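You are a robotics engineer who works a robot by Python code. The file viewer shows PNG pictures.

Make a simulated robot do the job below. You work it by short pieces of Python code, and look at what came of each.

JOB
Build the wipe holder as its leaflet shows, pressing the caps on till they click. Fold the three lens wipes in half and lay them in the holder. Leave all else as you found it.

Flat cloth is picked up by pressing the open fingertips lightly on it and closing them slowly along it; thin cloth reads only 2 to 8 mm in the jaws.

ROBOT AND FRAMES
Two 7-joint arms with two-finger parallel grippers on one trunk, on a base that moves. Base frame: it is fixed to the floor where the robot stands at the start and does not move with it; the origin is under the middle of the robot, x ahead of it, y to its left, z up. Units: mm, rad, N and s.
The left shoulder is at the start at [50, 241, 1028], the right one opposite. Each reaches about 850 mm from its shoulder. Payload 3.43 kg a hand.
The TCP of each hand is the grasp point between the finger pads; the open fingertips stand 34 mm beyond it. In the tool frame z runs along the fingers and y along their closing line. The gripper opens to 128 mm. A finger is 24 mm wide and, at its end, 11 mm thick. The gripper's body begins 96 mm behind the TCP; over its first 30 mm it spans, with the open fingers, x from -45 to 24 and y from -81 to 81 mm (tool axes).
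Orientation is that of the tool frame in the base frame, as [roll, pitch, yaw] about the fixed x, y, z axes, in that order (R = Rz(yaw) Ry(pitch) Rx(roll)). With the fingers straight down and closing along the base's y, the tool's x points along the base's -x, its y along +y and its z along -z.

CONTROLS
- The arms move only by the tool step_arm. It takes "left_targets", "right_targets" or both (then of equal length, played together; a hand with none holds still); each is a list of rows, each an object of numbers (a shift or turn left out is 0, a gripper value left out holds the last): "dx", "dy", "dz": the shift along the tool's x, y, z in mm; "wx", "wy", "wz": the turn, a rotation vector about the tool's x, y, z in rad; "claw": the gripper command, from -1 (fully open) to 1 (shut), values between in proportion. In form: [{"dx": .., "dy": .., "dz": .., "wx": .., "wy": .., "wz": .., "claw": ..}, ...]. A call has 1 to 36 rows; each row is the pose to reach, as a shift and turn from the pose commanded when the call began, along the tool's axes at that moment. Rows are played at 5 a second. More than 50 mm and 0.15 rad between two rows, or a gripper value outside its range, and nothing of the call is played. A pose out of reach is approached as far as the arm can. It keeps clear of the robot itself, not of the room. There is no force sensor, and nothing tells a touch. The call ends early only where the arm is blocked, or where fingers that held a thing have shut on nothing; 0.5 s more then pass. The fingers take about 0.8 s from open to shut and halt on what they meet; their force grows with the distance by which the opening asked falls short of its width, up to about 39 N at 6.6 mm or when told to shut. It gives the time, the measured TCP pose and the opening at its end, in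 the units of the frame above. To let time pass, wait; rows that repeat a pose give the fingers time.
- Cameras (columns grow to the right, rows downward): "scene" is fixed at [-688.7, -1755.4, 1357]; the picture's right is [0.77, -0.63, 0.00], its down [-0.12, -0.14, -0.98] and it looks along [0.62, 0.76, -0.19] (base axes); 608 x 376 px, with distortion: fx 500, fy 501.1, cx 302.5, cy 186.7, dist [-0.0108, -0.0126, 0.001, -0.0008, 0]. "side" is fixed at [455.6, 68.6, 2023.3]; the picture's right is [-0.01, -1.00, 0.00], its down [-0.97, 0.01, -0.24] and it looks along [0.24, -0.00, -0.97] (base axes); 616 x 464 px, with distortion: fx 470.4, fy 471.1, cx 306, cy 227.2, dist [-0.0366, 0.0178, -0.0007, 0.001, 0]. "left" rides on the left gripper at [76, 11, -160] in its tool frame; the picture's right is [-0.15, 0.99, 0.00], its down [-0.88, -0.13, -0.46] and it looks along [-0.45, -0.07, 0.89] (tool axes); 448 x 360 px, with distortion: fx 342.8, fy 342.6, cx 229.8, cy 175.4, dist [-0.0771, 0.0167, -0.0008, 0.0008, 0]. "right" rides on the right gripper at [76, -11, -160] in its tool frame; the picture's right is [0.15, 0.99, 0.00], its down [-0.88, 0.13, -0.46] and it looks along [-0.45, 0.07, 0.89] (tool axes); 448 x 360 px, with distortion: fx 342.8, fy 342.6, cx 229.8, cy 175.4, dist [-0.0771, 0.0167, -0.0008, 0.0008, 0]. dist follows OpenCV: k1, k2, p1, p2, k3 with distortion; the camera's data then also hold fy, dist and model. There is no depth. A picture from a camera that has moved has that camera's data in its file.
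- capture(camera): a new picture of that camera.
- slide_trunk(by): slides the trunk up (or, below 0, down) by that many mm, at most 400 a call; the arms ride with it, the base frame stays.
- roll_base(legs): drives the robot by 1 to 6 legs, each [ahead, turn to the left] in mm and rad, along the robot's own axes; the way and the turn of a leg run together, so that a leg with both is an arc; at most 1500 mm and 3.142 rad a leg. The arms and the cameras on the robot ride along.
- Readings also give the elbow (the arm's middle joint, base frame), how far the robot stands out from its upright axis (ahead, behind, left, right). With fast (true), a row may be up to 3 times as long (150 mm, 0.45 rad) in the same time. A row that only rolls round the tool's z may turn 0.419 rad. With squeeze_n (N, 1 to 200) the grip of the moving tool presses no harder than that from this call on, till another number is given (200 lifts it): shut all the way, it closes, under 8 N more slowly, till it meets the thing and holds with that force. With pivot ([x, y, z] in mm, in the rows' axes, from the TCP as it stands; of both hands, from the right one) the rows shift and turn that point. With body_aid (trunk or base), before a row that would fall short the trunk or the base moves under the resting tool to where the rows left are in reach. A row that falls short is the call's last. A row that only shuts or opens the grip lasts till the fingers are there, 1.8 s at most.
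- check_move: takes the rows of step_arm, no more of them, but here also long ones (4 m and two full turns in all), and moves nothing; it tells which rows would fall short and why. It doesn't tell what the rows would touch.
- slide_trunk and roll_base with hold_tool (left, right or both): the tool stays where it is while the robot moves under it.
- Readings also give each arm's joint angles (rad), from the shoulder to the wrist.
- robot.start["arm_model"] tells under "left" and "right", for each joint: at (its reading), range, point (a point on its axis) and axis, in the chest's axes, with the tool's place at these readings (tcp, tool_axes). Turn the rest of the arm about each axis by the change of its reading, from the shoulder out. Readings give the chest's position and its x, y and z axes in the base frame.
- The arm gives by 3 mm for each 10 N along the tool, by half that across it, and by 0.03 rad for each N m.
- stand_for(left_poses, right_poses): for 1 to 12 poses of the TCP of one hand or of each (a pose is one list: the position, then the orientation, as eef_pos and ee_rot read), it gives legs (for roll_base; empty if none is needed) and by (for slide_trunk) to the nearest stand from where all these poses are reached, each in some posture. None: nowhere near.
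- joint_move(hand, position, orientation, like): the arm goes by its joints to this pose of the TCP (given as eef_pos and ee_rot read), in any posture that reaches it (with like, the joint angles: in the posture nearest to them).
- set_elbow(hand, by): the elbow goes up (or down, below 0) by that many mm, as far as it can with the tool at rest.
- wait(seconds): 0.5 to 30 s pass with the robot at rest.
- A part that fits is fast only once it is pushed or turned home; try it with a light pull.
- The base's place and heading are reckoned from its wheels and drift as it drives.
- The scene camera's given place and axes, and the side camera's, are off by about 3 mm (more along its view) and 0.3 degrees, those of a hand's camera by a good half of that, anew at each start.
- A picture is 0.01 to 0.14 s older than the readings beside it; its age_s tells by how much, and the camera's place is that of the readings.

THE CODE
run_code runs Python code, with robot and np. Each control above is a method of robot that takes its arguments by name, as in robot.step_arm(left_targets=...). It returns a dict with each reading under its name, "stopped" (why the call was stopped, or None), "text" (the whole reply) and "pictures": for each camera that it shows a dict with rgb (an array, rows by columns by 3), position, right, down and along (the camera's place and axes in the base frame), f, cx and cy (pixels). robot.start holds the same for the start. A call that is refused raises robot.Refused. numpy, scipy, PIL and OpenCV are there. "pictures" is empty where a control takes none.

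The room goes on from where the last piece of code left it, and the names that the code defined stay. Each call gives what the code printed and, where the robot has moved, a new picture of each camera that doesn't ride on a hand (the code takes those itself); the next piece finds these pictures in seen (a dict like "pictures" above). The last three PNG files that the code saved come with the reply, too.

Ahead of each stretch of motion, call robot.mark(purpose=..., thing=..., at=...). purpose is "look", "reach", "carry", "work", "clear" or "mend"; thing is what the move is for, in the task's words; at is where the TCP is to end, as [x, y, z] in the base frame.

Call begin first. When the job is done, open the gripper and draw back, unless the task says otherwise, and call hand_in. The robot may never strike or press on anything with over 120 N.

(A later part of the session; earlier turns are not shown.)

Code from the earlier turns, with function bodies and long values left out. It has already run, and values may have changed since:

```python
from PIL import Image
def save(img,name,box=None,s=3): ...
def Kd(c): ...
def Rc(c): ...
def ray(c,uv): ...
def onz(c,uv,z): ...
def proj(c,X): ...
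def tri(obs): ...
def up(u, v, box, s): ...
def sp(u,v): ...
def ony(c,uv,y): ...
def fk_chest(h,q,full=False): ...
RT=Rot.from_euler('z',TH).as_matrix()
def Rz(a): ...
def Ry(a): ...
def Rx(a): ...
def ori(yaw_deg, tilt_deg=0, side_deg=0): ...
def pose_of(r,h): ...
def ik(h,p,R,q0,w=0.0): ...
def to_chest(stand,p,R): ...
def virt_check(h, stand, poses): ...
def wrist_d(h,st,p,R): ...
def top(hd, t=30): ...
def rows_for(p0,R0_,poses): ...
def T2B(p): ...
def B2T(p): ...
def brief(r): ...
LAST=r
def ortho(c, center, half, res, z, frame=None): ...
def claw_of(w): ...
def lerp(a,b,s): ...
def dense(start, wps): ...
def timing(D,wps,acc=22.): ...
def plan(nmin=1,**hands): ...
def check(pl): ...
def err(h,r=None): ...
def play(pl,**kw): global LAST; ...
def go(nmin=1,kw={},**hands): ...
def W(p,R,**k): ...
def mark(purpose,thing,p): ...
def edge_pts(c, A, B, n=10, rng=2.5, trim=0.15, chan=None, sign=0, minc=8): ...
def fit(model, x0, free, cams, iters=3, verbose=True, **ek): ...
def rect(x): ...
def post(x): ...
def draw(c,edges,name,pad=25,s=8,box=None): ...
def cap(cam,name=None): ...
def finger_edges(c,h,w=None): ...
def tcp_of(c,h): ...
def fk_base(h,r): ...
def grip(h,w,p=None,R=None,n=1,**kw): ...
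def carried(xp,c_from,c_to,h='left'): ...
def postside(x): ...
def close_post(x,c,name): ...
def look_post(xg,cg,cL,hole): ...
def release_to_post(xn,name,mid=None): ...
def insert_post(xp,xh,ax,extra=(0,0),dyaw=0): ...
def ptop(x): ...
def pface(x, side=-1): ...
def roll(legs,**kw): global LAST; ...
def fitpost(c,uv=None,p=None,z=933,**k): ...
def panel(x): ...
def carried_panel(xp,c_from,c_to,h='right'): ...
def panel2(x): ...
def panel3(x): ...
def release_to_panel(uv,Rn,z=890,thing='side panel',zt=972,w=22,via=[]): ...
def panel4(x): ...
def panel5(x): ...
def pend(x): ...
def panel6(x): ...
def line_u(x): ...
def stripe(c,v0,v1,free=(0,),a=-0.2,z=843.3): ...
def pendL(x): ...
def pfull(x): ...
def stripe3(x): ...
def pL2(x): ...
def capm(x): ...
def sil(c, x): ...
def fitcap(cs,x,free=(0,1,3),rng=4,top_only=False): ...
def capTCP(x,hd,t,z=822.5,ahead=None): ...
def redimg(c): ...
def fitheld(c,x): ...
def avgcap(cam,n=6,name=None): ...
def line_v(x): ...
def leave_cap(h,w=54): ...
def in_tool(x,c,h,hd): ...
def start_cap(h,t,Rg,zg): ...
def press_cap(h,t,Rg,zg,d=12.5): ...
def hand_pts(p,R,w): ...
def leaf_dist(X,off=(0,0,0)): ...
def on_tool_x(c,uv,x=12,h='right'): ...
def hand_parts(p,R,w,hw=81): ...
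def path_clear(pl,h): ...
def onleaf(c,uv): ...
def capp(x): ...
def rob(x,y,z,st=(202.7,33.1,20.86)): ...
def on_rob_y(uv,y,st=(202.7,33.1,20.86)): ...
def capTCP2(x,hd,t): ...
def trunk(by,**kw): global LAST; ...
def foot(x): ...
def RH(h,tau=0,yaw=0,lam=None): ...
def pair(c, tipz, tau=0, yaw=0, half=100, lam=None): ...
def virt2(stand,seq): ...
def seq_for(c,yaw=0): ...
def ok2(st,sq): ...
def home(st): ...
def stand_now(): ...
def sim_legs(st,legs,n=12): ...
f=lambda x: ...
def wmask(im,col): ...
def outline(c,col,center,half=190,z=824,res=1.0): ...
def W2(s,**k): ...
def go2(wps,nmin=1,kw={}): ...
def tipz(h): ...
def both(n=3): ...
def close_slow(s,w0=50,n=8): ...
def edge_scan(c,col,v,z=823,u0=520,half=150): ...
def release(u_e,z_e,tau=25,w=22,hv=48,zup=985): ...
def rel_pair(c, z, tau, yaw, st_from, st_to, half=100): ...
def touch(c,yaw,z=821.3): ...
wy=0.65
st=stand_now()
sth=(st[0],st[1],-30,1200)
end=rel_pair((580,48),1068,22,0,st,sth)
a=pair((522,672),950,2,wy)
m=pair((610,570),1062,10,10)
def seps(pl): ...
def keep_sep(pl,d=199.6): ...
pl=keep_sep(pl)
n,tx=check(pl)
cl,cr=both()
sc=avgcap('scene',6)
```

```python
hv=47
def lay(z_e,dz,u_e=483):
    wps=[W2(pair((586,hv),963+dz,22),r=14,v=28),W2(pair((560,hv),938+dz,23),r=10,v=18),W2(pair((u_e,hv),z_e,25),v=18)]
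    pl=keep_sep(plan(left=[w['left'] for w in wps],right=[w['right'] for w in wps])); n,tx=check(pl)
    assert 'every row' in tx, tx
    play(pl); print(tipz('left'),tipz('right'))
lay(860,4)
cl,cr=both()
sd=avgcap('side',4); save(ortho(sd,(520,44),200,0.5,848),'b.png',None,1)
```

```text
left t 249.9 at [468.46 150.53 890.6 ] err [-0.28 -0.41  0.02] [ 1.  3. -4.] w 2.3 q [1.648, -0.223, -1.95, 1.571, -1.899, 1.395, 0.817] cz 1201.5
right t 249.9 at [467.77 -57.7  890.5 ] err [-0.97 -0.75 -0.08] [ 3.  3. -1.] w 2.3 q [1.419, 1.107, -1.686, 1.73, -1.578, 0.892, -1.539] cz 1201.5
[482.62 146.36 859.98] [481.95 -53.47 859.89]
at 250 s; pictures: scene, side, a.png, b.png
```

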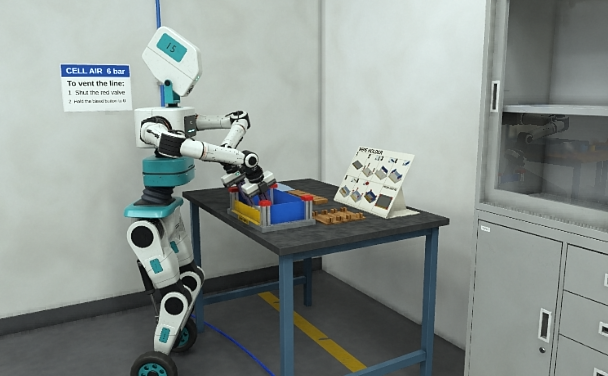

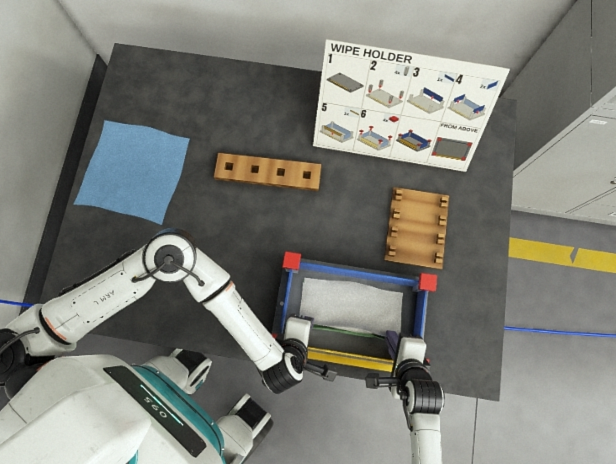

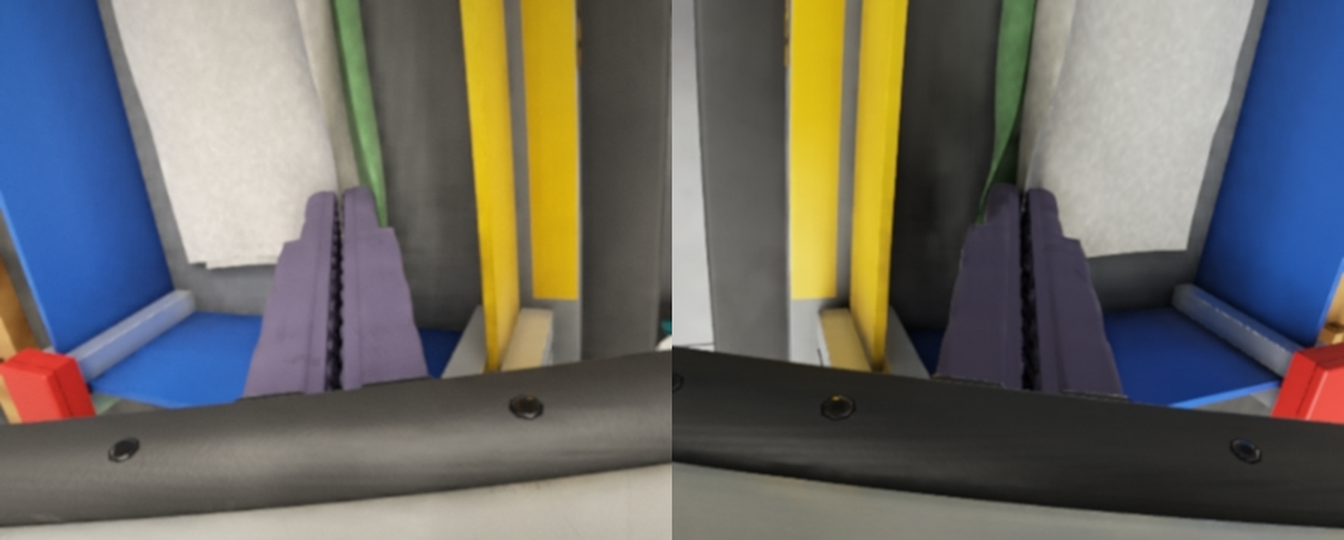

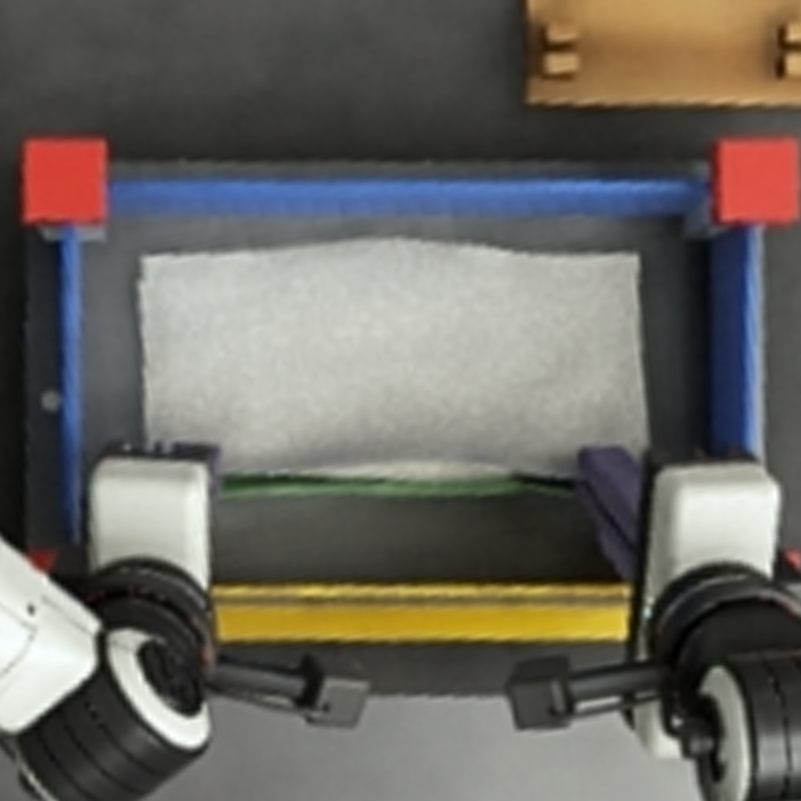

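```python
def release(u_e,z_e,name,tau=25,w=22,zup=985):
    s=pair((u_e,hv),z_e,tau)
    mark('clear',name,pair((u_e+10,hv+10),zup,15)['left'][0])
    play({h:[(T2B(s[h][0]),RT@s[h][1],claw_of(w))] for h in s})
    return go2([W2(pair((u_e-18,hv),z_e+34,tau),r=15,v=18),W2(pair((u_e+10,hv+10),zup,15),v=35)])
release(483,860,'white lens wipe')
cl,cr=both()
sd=avgcap('side',4); save(ortho(sd,(520,44),200,0.5,848),'b.png',None,1)
save(np.hstack([ortho(c,(520,48),(110,170),0.5,848) for c in (cl,cr)]),'c.png',None,1)
```

```text
left t 250.6 at [468.54 150.65 890.5 ] err [-0.2  -0.5  -0.08] [ 1.  5. -2.] w 22.3 q [1.648, -0.222, -1.95, 1.571, -1.899, 1.395, 0.817] cz 1201.5
right t 250.6 at [467.66 -57.62 890.7 ] err [-1.08 -0.47  0.12] [ 1.  3. -1.] w 22.3 q [1.419, 1.107, -1.686, 1.73, -1.578, 0.894, -1.539] cz 1201.5
left t 252.3 at [ 484.2  160.6 1017.8] err [-0.07 -0.55  0.2 ] [ 3. -0. -5.] w 22.3 q [1.808, -0.026, -1.667, 1.62, -1.623, 1.506, 0.592] cz 1202.3
right t 252.3 at [ 483.76  -47.29 1017.2 ] err [-0.51 -0.14 -0.4 ] [ 1.  2. -4.] w 22.3 q [1.682, 0.958, -1.595, 1.625, -1.414, 1.361, -1.461] cz 1202.3
at 252 s; pictures: scene, side, a.png, b.png, c.png
```

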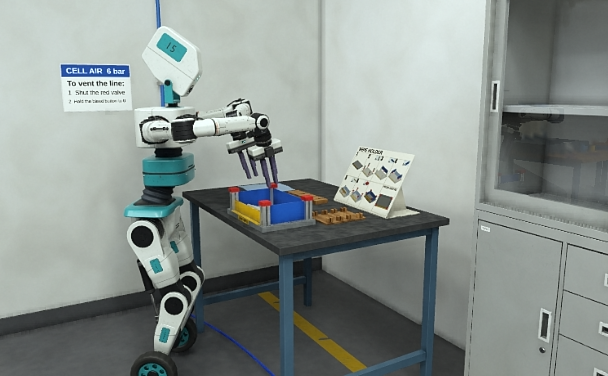

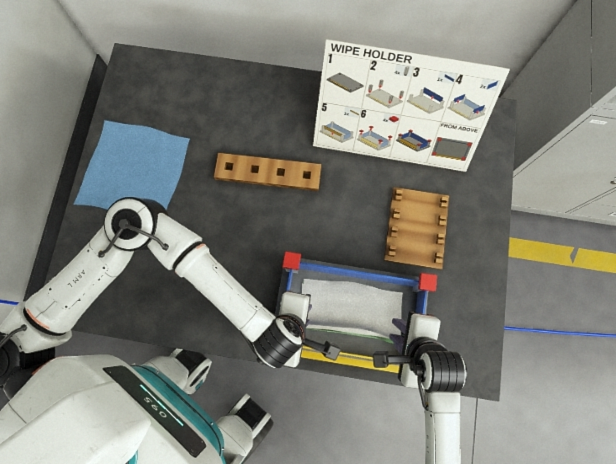

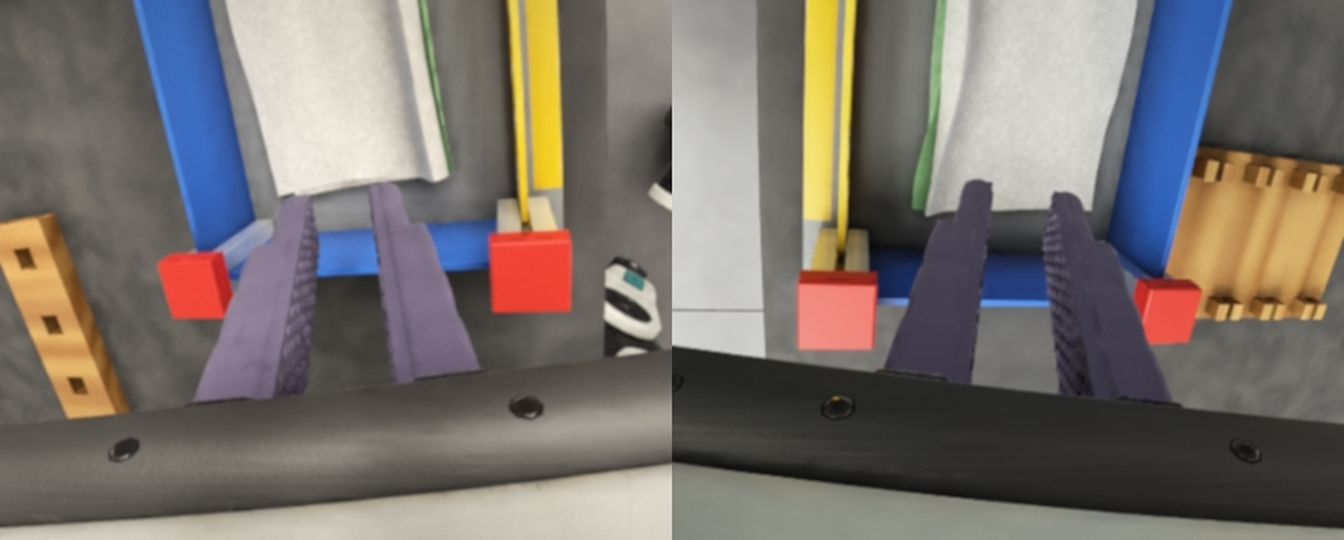

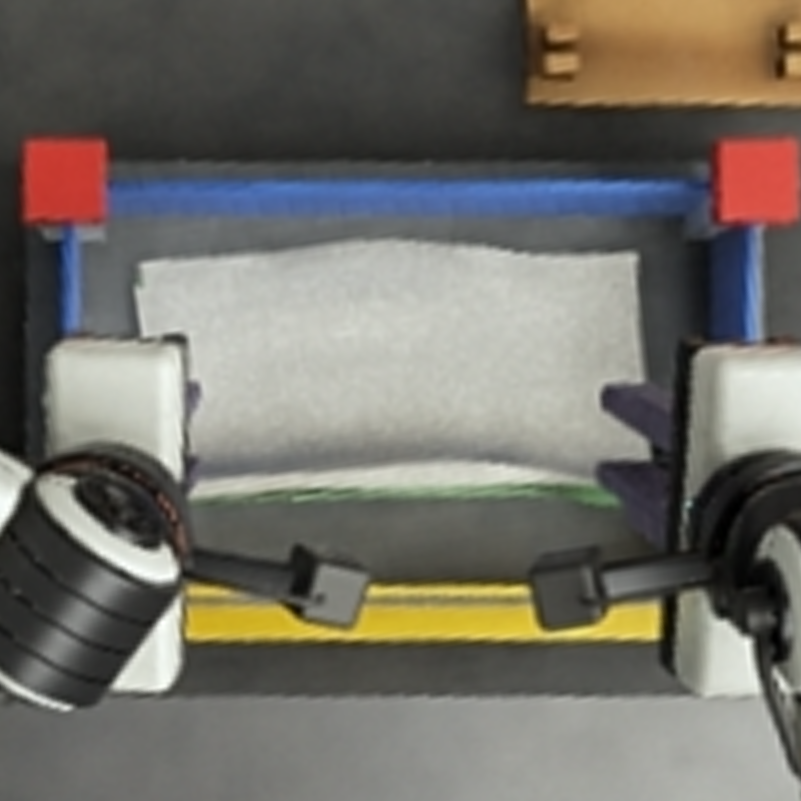

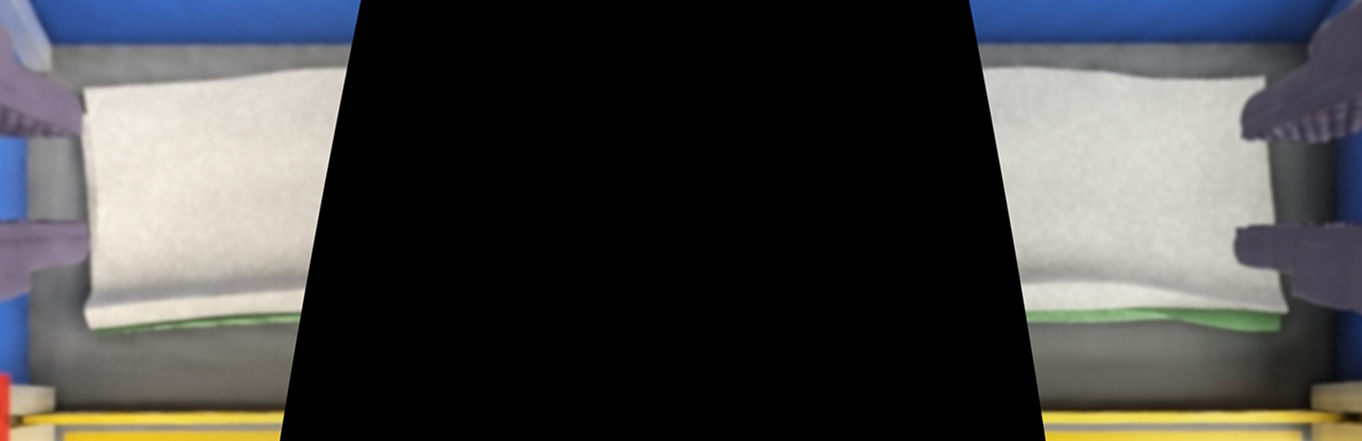

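```python
cl=avgcap('left',8,'l_wh'); cr=avgcap('right',8,'r_wh'); sd=avgcap('side',8,'s_wh'); sc=avgcap('scene',8,'c_wh')
a=np.array(Image.fromarray(cl['rgb']).crop((170,0,330,150)).resize((800,750),Image.BICUBIC))
b=np.array(Image.fromarray(cr['rgb']).crop((140,0,300,150)).resize((800,750),Image.BICUBIC))
Image.fromarray(np.hstack([a,b])).save('a.png')
save(sc['rgb'],'b.png',(225,175,320,240),12)
print(B2T(cl['position']),B2T(cr['position']),B2T(sd['position']),B2T(sc['position']))
```

```text
[ 430.05  104.18 1177.  ] [ 430.33    8.38 1176.7 ] [ 437.78  143.62 2023.3 ] [ -386.19 -1845.75  1357.  ]
at 252 s; pictures: a.png, b.png
```

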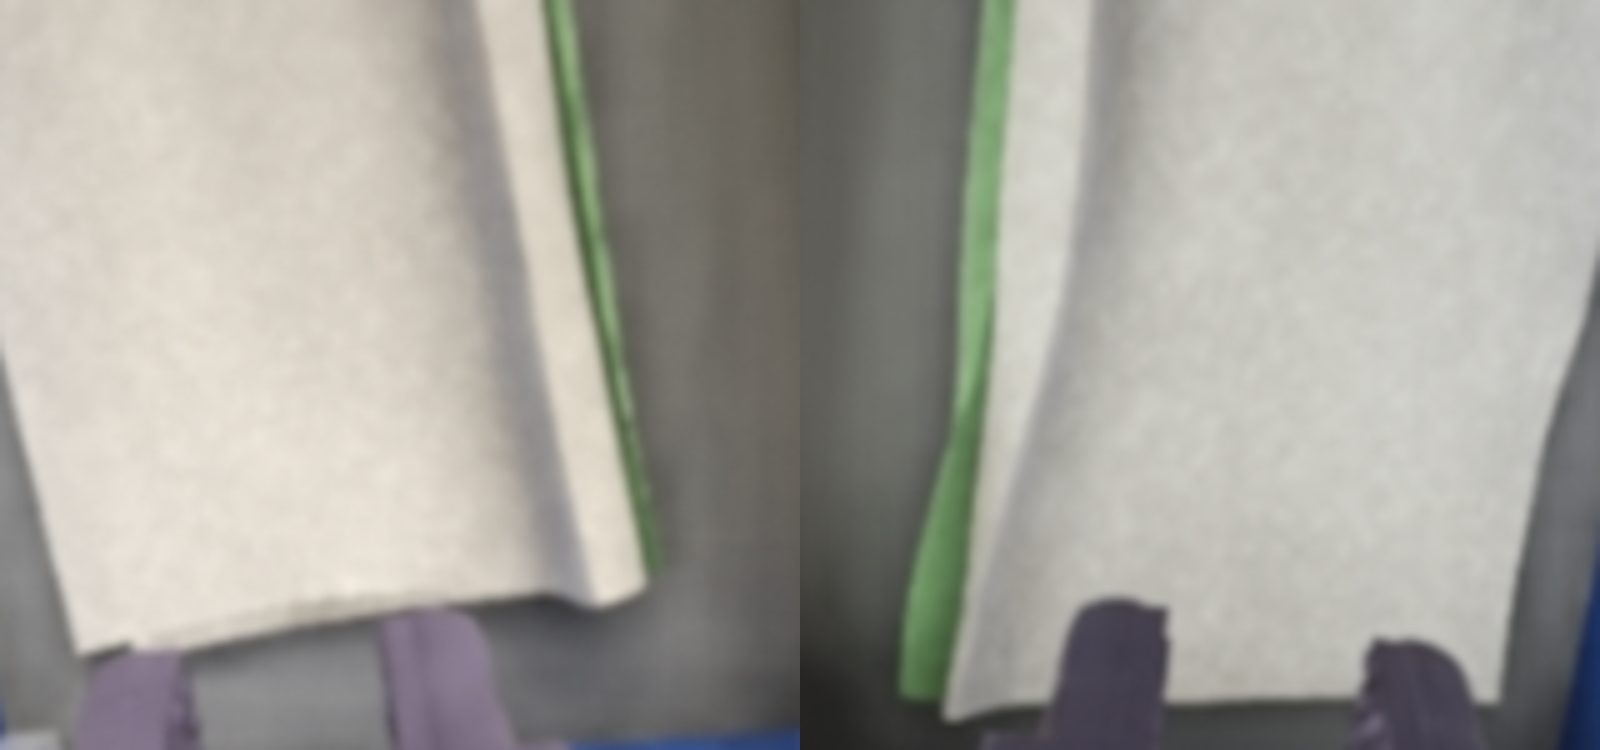

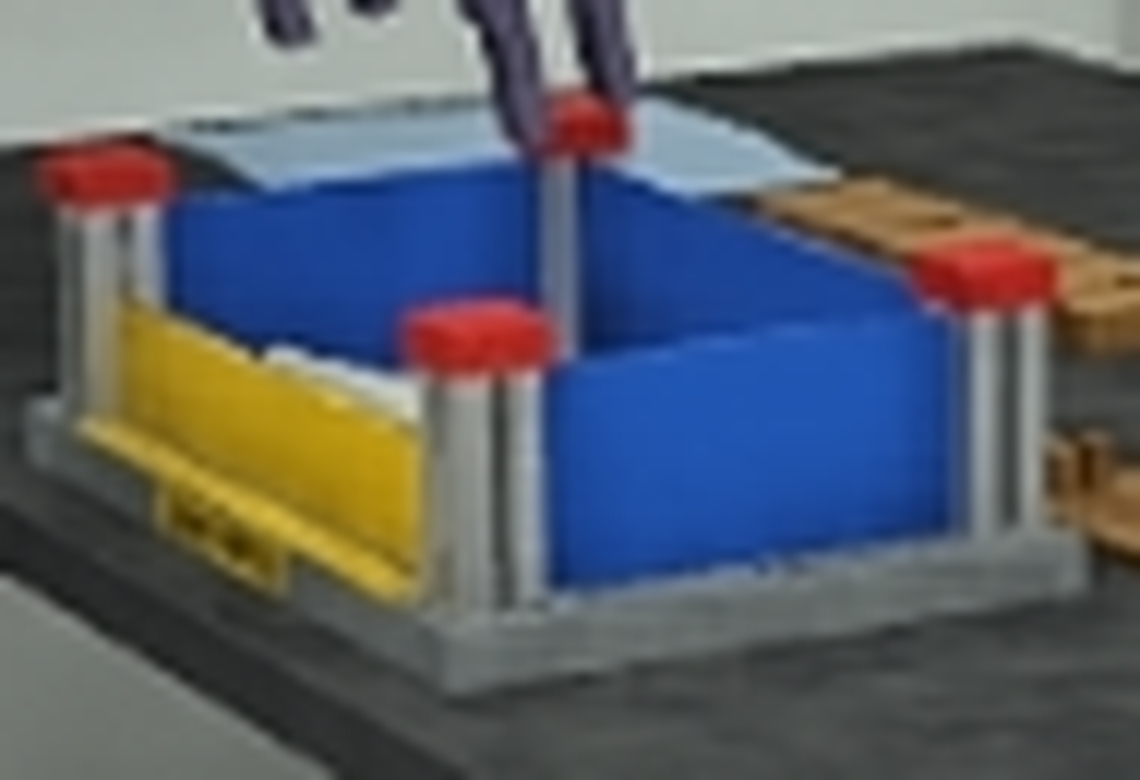

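```python
def pu(x,y,box,s): return (box[0]+(x+.5)/s-.5, box[1]+(y+.5)/s-.5)
pa=pu(598,606,(170,0),5); ps=pu(283,347,(225,175),12)
for z in (855,860,865,870,875,880):
    X=onz(cl,pa,z); print(z,B2T(X).round(1),proj(sc,X).round(1),ps)
# reference: top edge of the yellow panel and cap corners in the scene camera
for P in [(427,150,888),(427,0,888),(445.5,185.5,939),(408.5,222.5,939)]:
    q=proj(sc,T2B(P))[0]; print(P,((q-[225,175]+.5)*12-.5).round(0))
```

```text
855 [474.2 174.6 855. ] [[244.9 205.6]] (248.125, 203.45833333333334)
860 [473.5 173.5 860. ] [[244.8 204.5]] (248.125, 203.45833333333334)
865 [472.9 172.4 865. ] [[244.8 203.5]] (248.125, 203.45833333333334)
870 [472.2 171.3 870. ] [[244.7 202.5]] (248.125, 203.45833333333334)
875 [471.5 170.2 875. ] [[244.6 201.5]] (248.125, 203.45833333333334)
880 [470.8 169.1 880. ] [[244.6 200.4]] (248.125, 203.45833333333334)
(427, 150, 888) [150. 312.]
(427, 0, 888) [318. 393.]
(445.5, 185.5, 939) [156. 153.]
(408.5, 222.5, 939) [ 25. 146.]
at 252 s; pictures: none, as the robot has not moved
```

```python
P2=lambda u,z,half=55,lam=20,tau=15,v=hv: pair((u,v),z,tau,0,half,lam)
wps=[W2(P2(523,905),r=18,v=35),W2(P2(517,869),r=6,v=14),W2(P2(492,867.5),r=3,v=8),W2(P2(489,900),r=15,v=18),W2(pair((505,hv+20),985,12,0,90,10),v=35)]
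pl=plan(left=[w['left'] for w in wps],right=[w['right'] for w in wps]); n,tx=check(pl); print(n,tx)
for k in range(n): print((B2T(pl['left'][k][0]+34*pl['left'][k][1][:,2])).round(0),B2T(pl['right'][k][0]+34*pl['right'][k][1][:,2]).round(0))
```

```text
16 every row is in reach
[498. 147. 971.] [498. -37. 970.]
[508. 129. 945.] [509. -25. 943.]
[518. 112. 920.] [518. -14. 918.]
[521. 105. 905.] [521. -10. 904.]
[521. 102. 892.] [521.  -8. 892.]
[519. 102. 879.] [519.  -8. 879.]
[515. 102. 870.] [515.  -8. 870.]
[507. 102. 868.] [508.  -8. 868.]
[500. 102. 868.] [500.  -8. 868.]
[492. 102. 869.] [493.  -8. 868.]
[491. 102. 883.] [491.  -8. 881.]
[490. 104. 900.] [490.  -8. 897.]
[493. 114. 919.] [492. -11. 914.]
[498. 132. 946.] [497. -16. 943.]
[503. 149. 973.] [503. -21. 972.]
[505. 157. 985.] [505. -23. 985.]
at 252 s; pictures: scene, side
```

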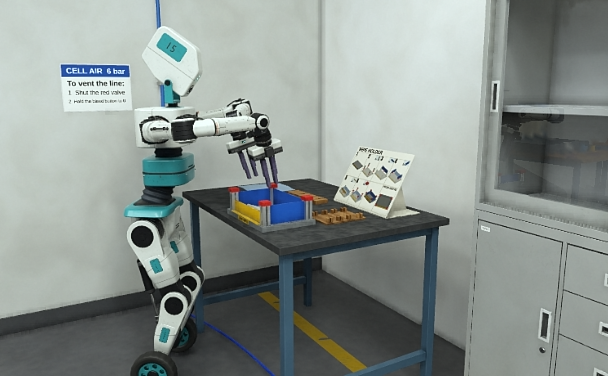

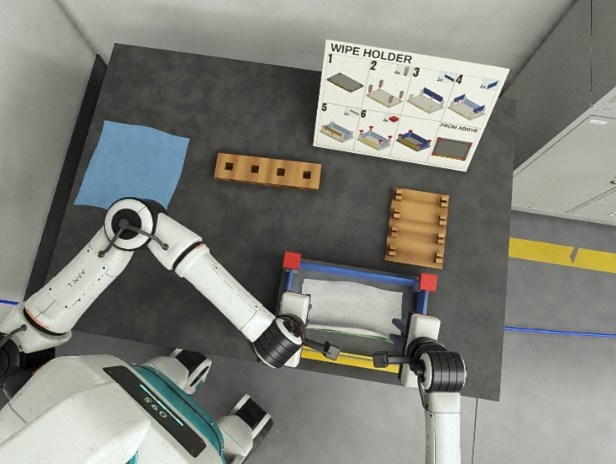

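```python
mark('mend','white lens wipe',P2(492,867.5)['left'][0])
go2([W2(P2(523,905),r=18,v=35),W2(P2(517,869),r=6,v=14),W2(P2(492,867.5),v=8)])
print(tipz('left'),tipz('right'))
cl,cr=both()
sd=avgcap('side',4); save(ortho(sd,(520,44),200,0.5,848),'b.png',None,1)
save(np.hstack([ortho(c,(520,48),(110,170),0.5,852) for c in (cl,cr)]),'c.png',None,1)
```

```text
left t 254.8 at [483.72 113.05 898.5 ] err [-0.01 -0.58  0.14] [ 1. -3. -1.] w 22.3 q [1.587, -0.052, -1.866, 1.604, -2.012, 1.166, 0.728] cz 1201.4
right t 254.8 at [483.1  -20.01 898.2 ] err [-0.63 -0.39 -0.16] [-4.  2.  3.] w 22.3 q [1.412, 0.932, -1.621, 1.503, -1.283, 1.141, -1.691] cz 1201.4
[492.07 101.46 867.65] [491.29  -8.48 867.28]
at 255 s; pictures: scene, side, a.png, b.png, c.png
```

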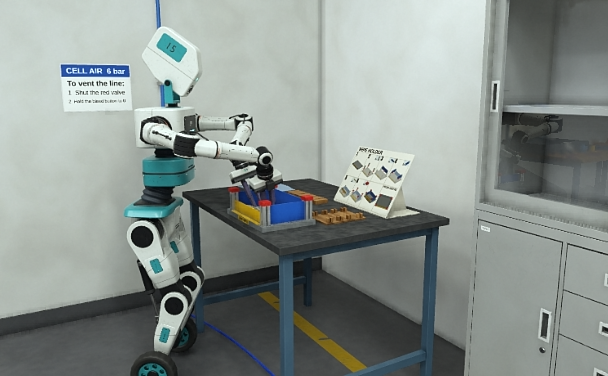

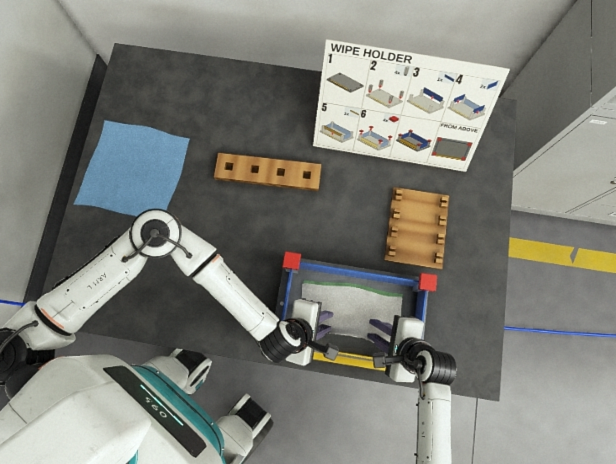

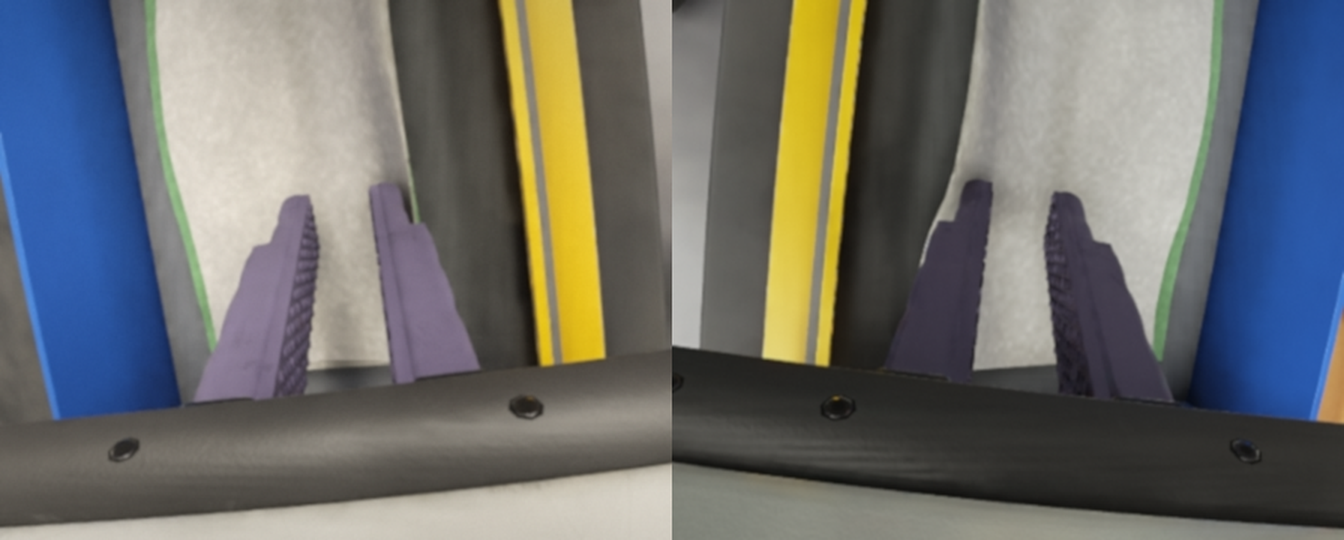

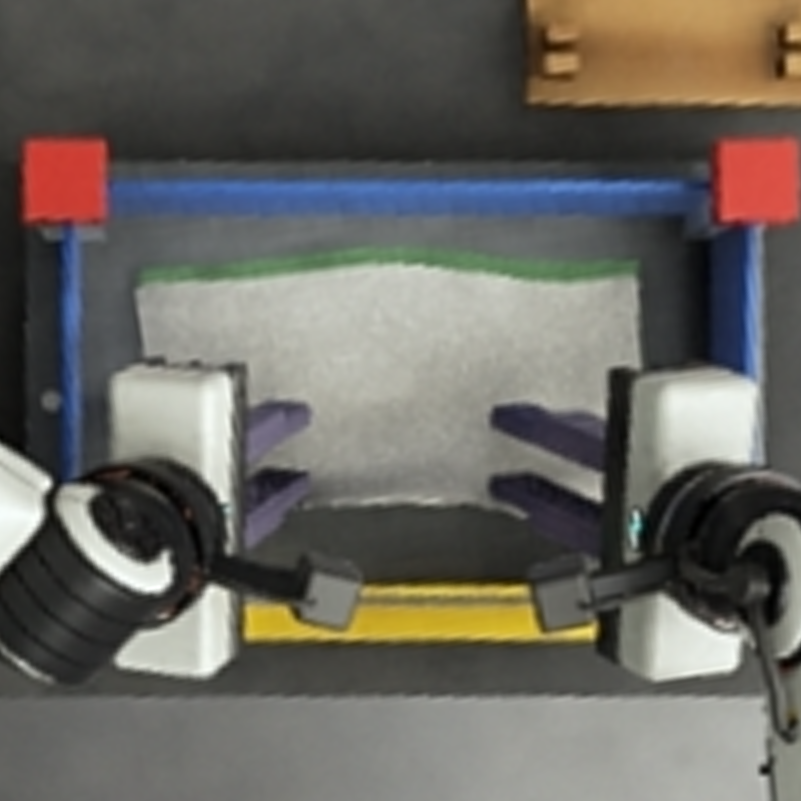

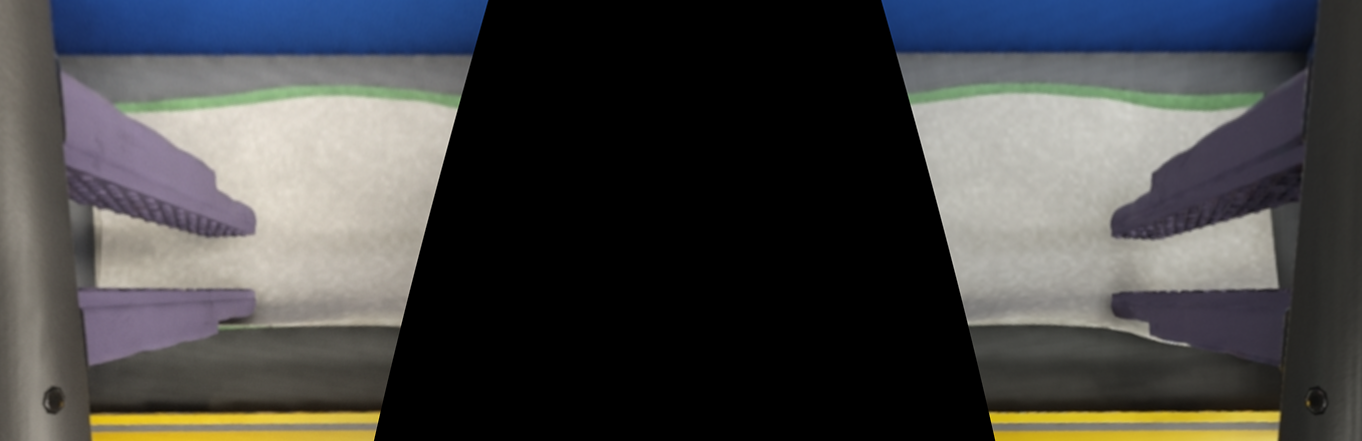

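```python
mark('clear','white lens wipe',pair((505,hv+20),985,12,0,90,10)['left'][0])
go2([W2(P2(488,900),r=15,v=18),W2(pair((505,hv+20),985,12,0,90,10),v=35)])
cl,cr=both()
sd=avgcap('side',4); save(ortho(sd,(520,44),200,0.5,848),'b.png',None,1)
bc=(804,680); by=-4.5
for u,v,z in [(215,453,1200),(222,454,1200),(230,455,1200),(222,454,1160),(230,455,1160)]:
    sq=[pair(bc,895,0,by),pair(bc,821,0,by),pair((790,672),950,3,by),pair((740,600),1062,10)]
    print(u,v,z,[hd for hd in range(2,17,2) if ok2((u,v,hd,z),[home((u,v,hd))]+sq)],[int(wrist_d(h,(u,v,8,z),*sq[1][h])[0]) for h in ('left','right')])
```

```text
left t 256.4 at [ 497.18  162.39 1017.6 ] err [-0.86 -0.52 -0.15] [ 2.  1. -0.] w 22.3 q [1.789, 0.054, -1.655, 1.655, -1.628, 1.445, 0.559] cz 1201.4
right t 256.4 at [ 497.26  -29.38 1018.1 ] err [-0.77 -0.48  0.35] [2. 3. 1.] w 22.3 q [1.665, 0.873, -1.571, 1.539, -1.361, 1.421, -1.464] cz 1201.4
215 453 1200 [8, 10] [604, 603]
222 454 1200 [6, 8, 10] [597, 597]
230 455 1200 [6, 8, 10, 12] [589, 590]
222 454 1160 [6, 8, 10, 12] [591, 591]
230 455 1160 [4, 6, 8, 10, 12, 14] [583, 583]
at 256 s; pictures: scene, side, a.png, b.png
```

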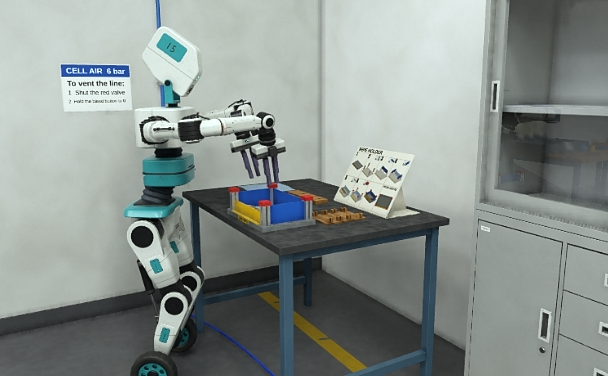

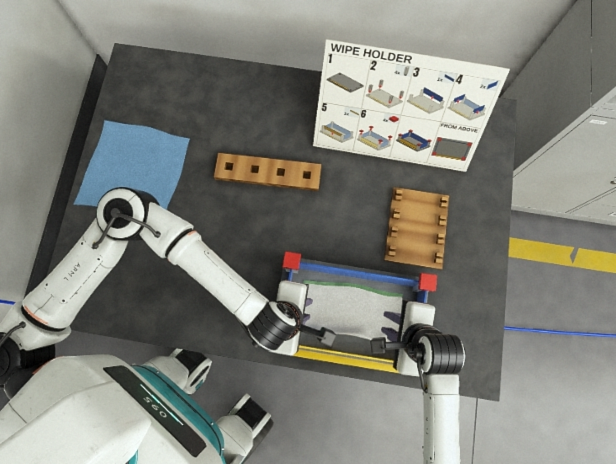

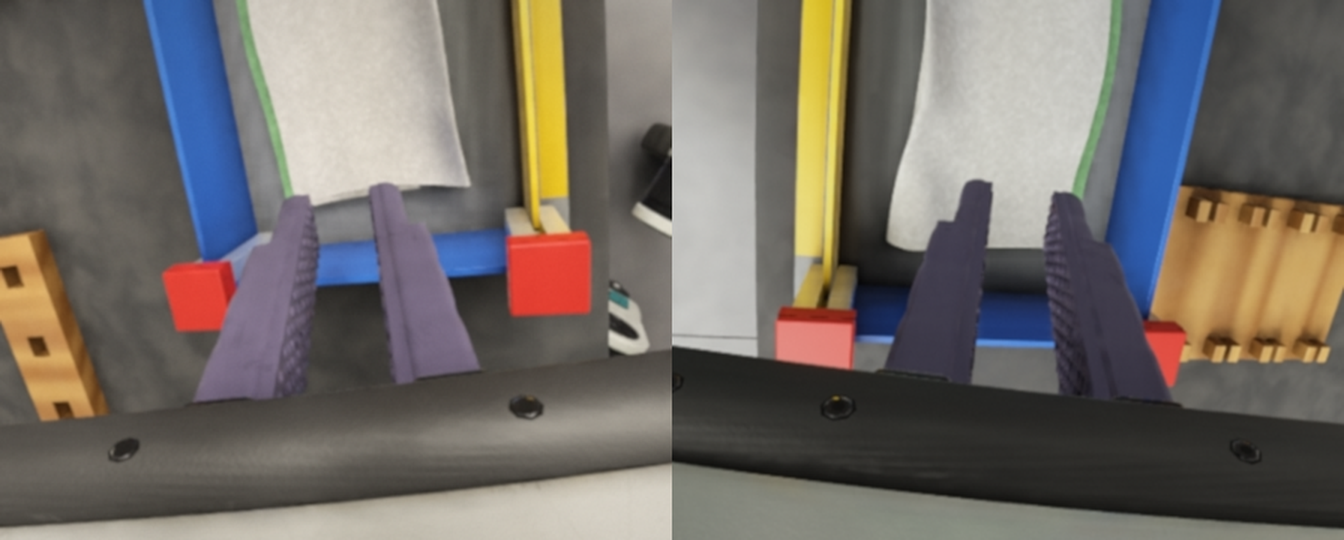

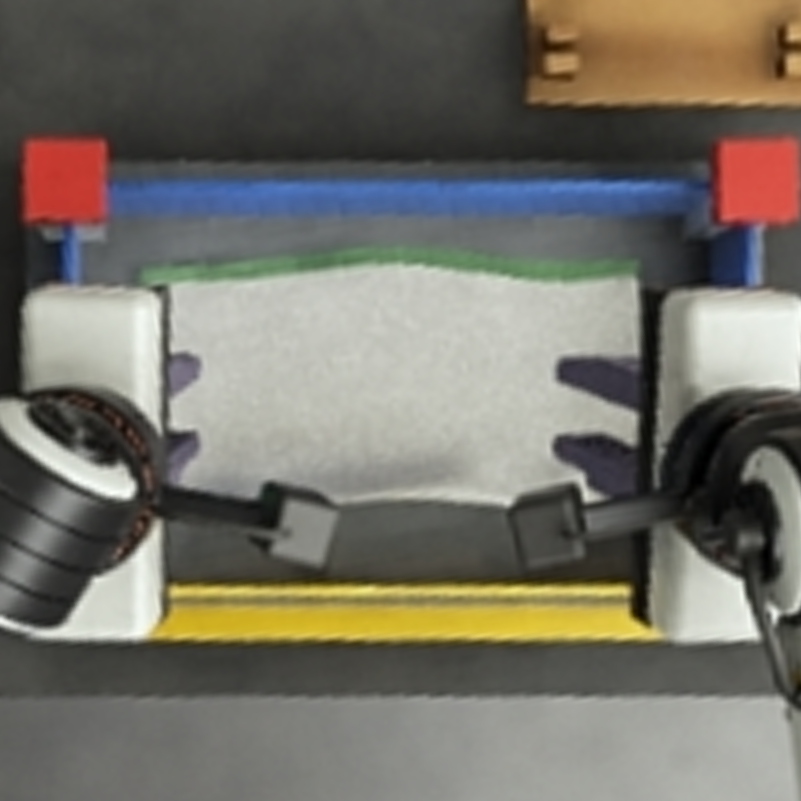

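```python
st=stand_now(); stb=(230,455,8,1200)
pre=rel_pair((790,676),968,2,by,st,stb)
pl=plan(left=[W(*pre['left'],w=50)],right=[W(*pre['right'],w=50)])
n,tx=check(pl); print(n,tx,seps(pl))
assert 'every row' in tx
mark('reach','blue lens wipe',pair(bc,822,0,by)['left'][0])
play(pl)
roll([[0,float(np.radians(8.6-stand_now()[2]))],[68,0]])
print(stand_now(),tipz('left'),tipz('right'))
cl,cr=both(4)
save(np.hstack([ortho(c,(805,680),200,0.6,823) for c in (cl,cr)]),'b.png',None,1)
sd=avgcap('side',4); save(ortho(sd,(520,44),200,0.5,848),'c.png',None,1)
```

```text
10 every row is in reach [179.0, 178.8, 176.3, 175.1, 175.5, 177.4, 180.9, 186.9, 196.1, 200.0]
left t 258.9 at [ 807.96  342.74 1001.8 ] err [-0.18 -0.48  0.07] [-0.  5. -0.] w 50.2 q [1.642, 0.534, -1.592, 0.974, -1.414, 1.559, -1.349] cz 1201.7
right t 258.9 at [ 664.39  191.38 1001.4 ] err [-0.93 -0.23 -0.33] [ 1.  4. -3.] w 49.1 q [1.689, -0.003, -1.672, 0.956, -1.396, 1.435, -0.4] cz 1201.7
None [299.1, 407.5, -0.014] chest [ 230.26  455.48 1201.6 ] hd 8.70044021902943 L [ 793.41  786.73 1001.3 ] R [ 778.88  578.8  1001.4 ] [680.0, 280.0, 440.0, 290.0]
[ 230.26  455.48    8.7  1201.6 ] [794.27 782.53 967.57] [780.21 582.79 967.66]
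at 262 s; pictures: scene, side, a.png, b.png, c.png
```

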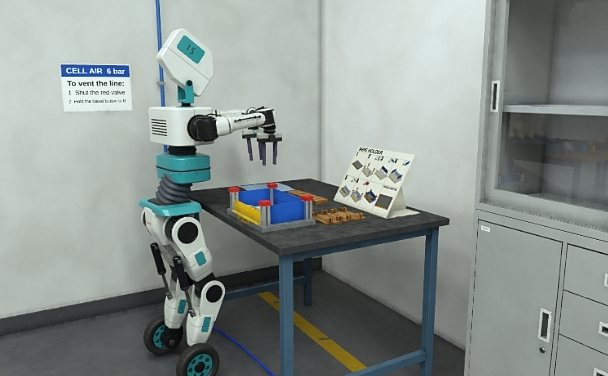

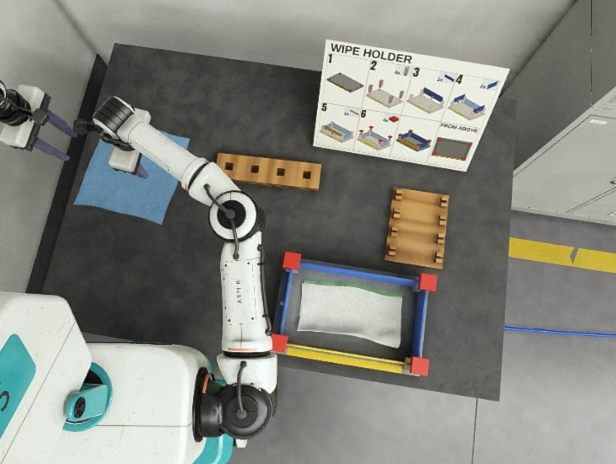

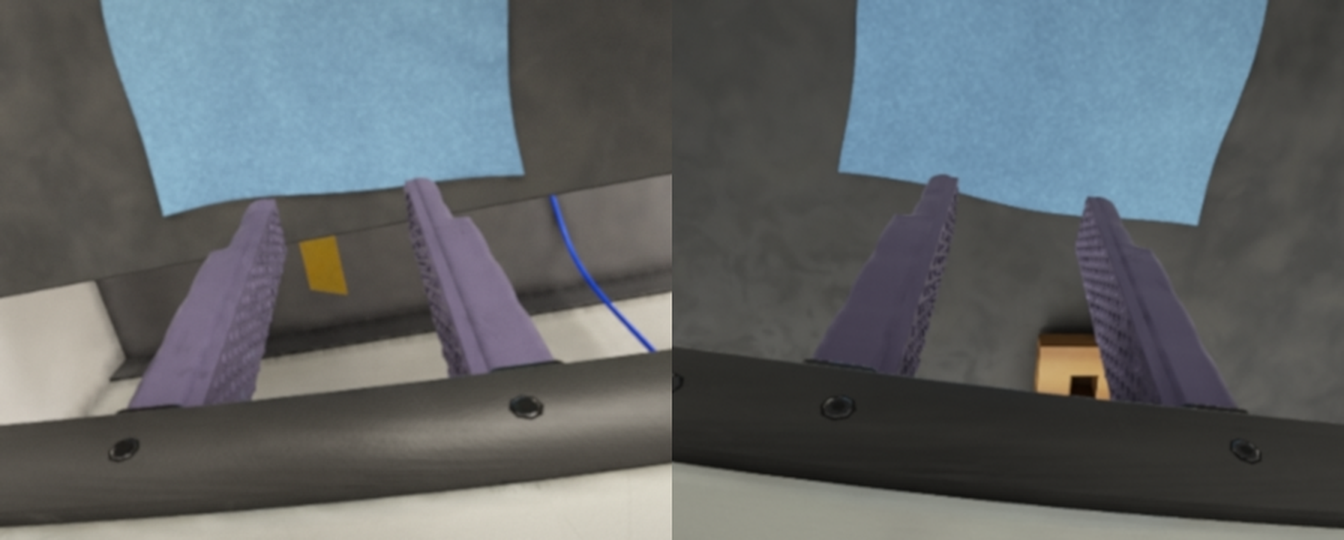

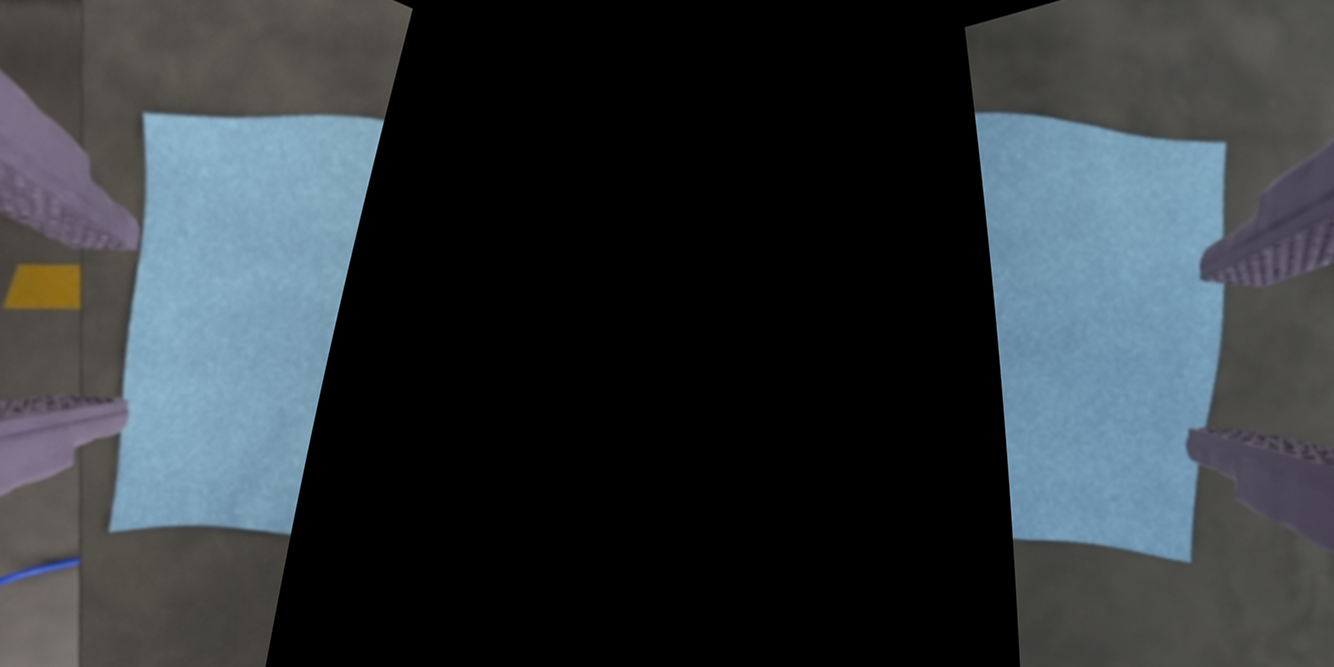

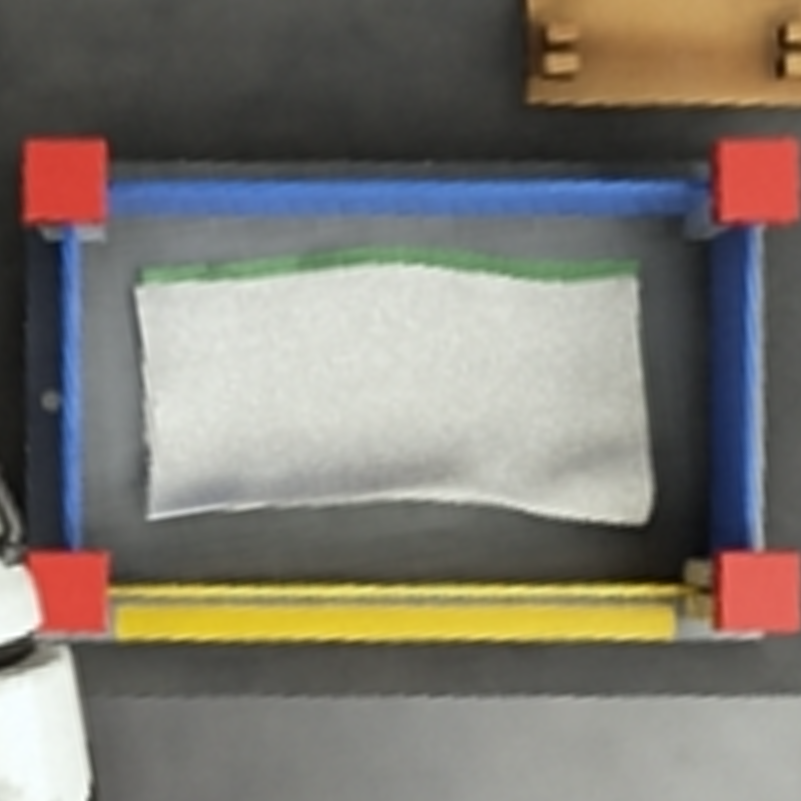

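```python
bc=(805.6,675); by=-4.25
s3,lag=touch(bc,by)
if all(0.9<l<3.3 for l in lag):
    mark('work','blue lens wipe',s3['left'][0])
    close_slow(s3)
cl,cr=both()
for h,c in (('left',cl),('right',cr)):
    tp=tipz(h); e=edge_scan(c,'blue',tp[1],u0=805,half=135); print(h,tp,e,'near',tp[0]-e[0],'far',e[1]-tp[0])
save(np.hstack([ortho(c,(805,680),200,0.6,823) for c in (cl,cr)]),'b.png',None,1)
```

```text
left t 264.0 at [812.91 778.77 856.3 ] err [-0.41 -0.08  1.25] [-2. -1.  1.] w 50.2 q [1.396, 0.34, -1.618, 0.627, -1.456, 1.368, -1.531] cz 1201.8
right t 264.0 at [797.41 571.18 857.  ] err [-0.47  0.04  1.95] [-2. -5.  0.] w 49.2 q [1.429, -0.08, -1.751, 0.716, -1.477, 1.248, -0.555] cz 1201.8
[812.65 774.58 822.56] [797.9  575.26 823.25] [np.float64(1.261100031505066), np.float64(1.949121306143411)]
left t 268.2 at [812.48 778.9  856.2 ] err [-0.84  0.05  1.15] [ 2. -4.  1.] w 2.4 q [1.396, 0.346, -1.62, 0.641, -1.459, 1.363, -1.52] cz 1201.7
right t 268.2 at [797.31 571.77 856.9 ] err [-0.57  0.63  1.85] [-1. -3.  0.] w 2.3 q [1.428, -0.086, -1.751, 0.707, -1.473, 1.251, -0.56] cz 1201.7
left [812.3  774.84 822.44] (np.float64(706.75), np.float64(920.25)) near 105.55339016304379 far 107.94660983695621
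right [797.73 575.86 823.15] (np.float64(689.0), np.float64(904.75)) near 108.73367642506332 far 107.01632357493668
at 268 s; pictures: scene, side, a.png, b.png
```

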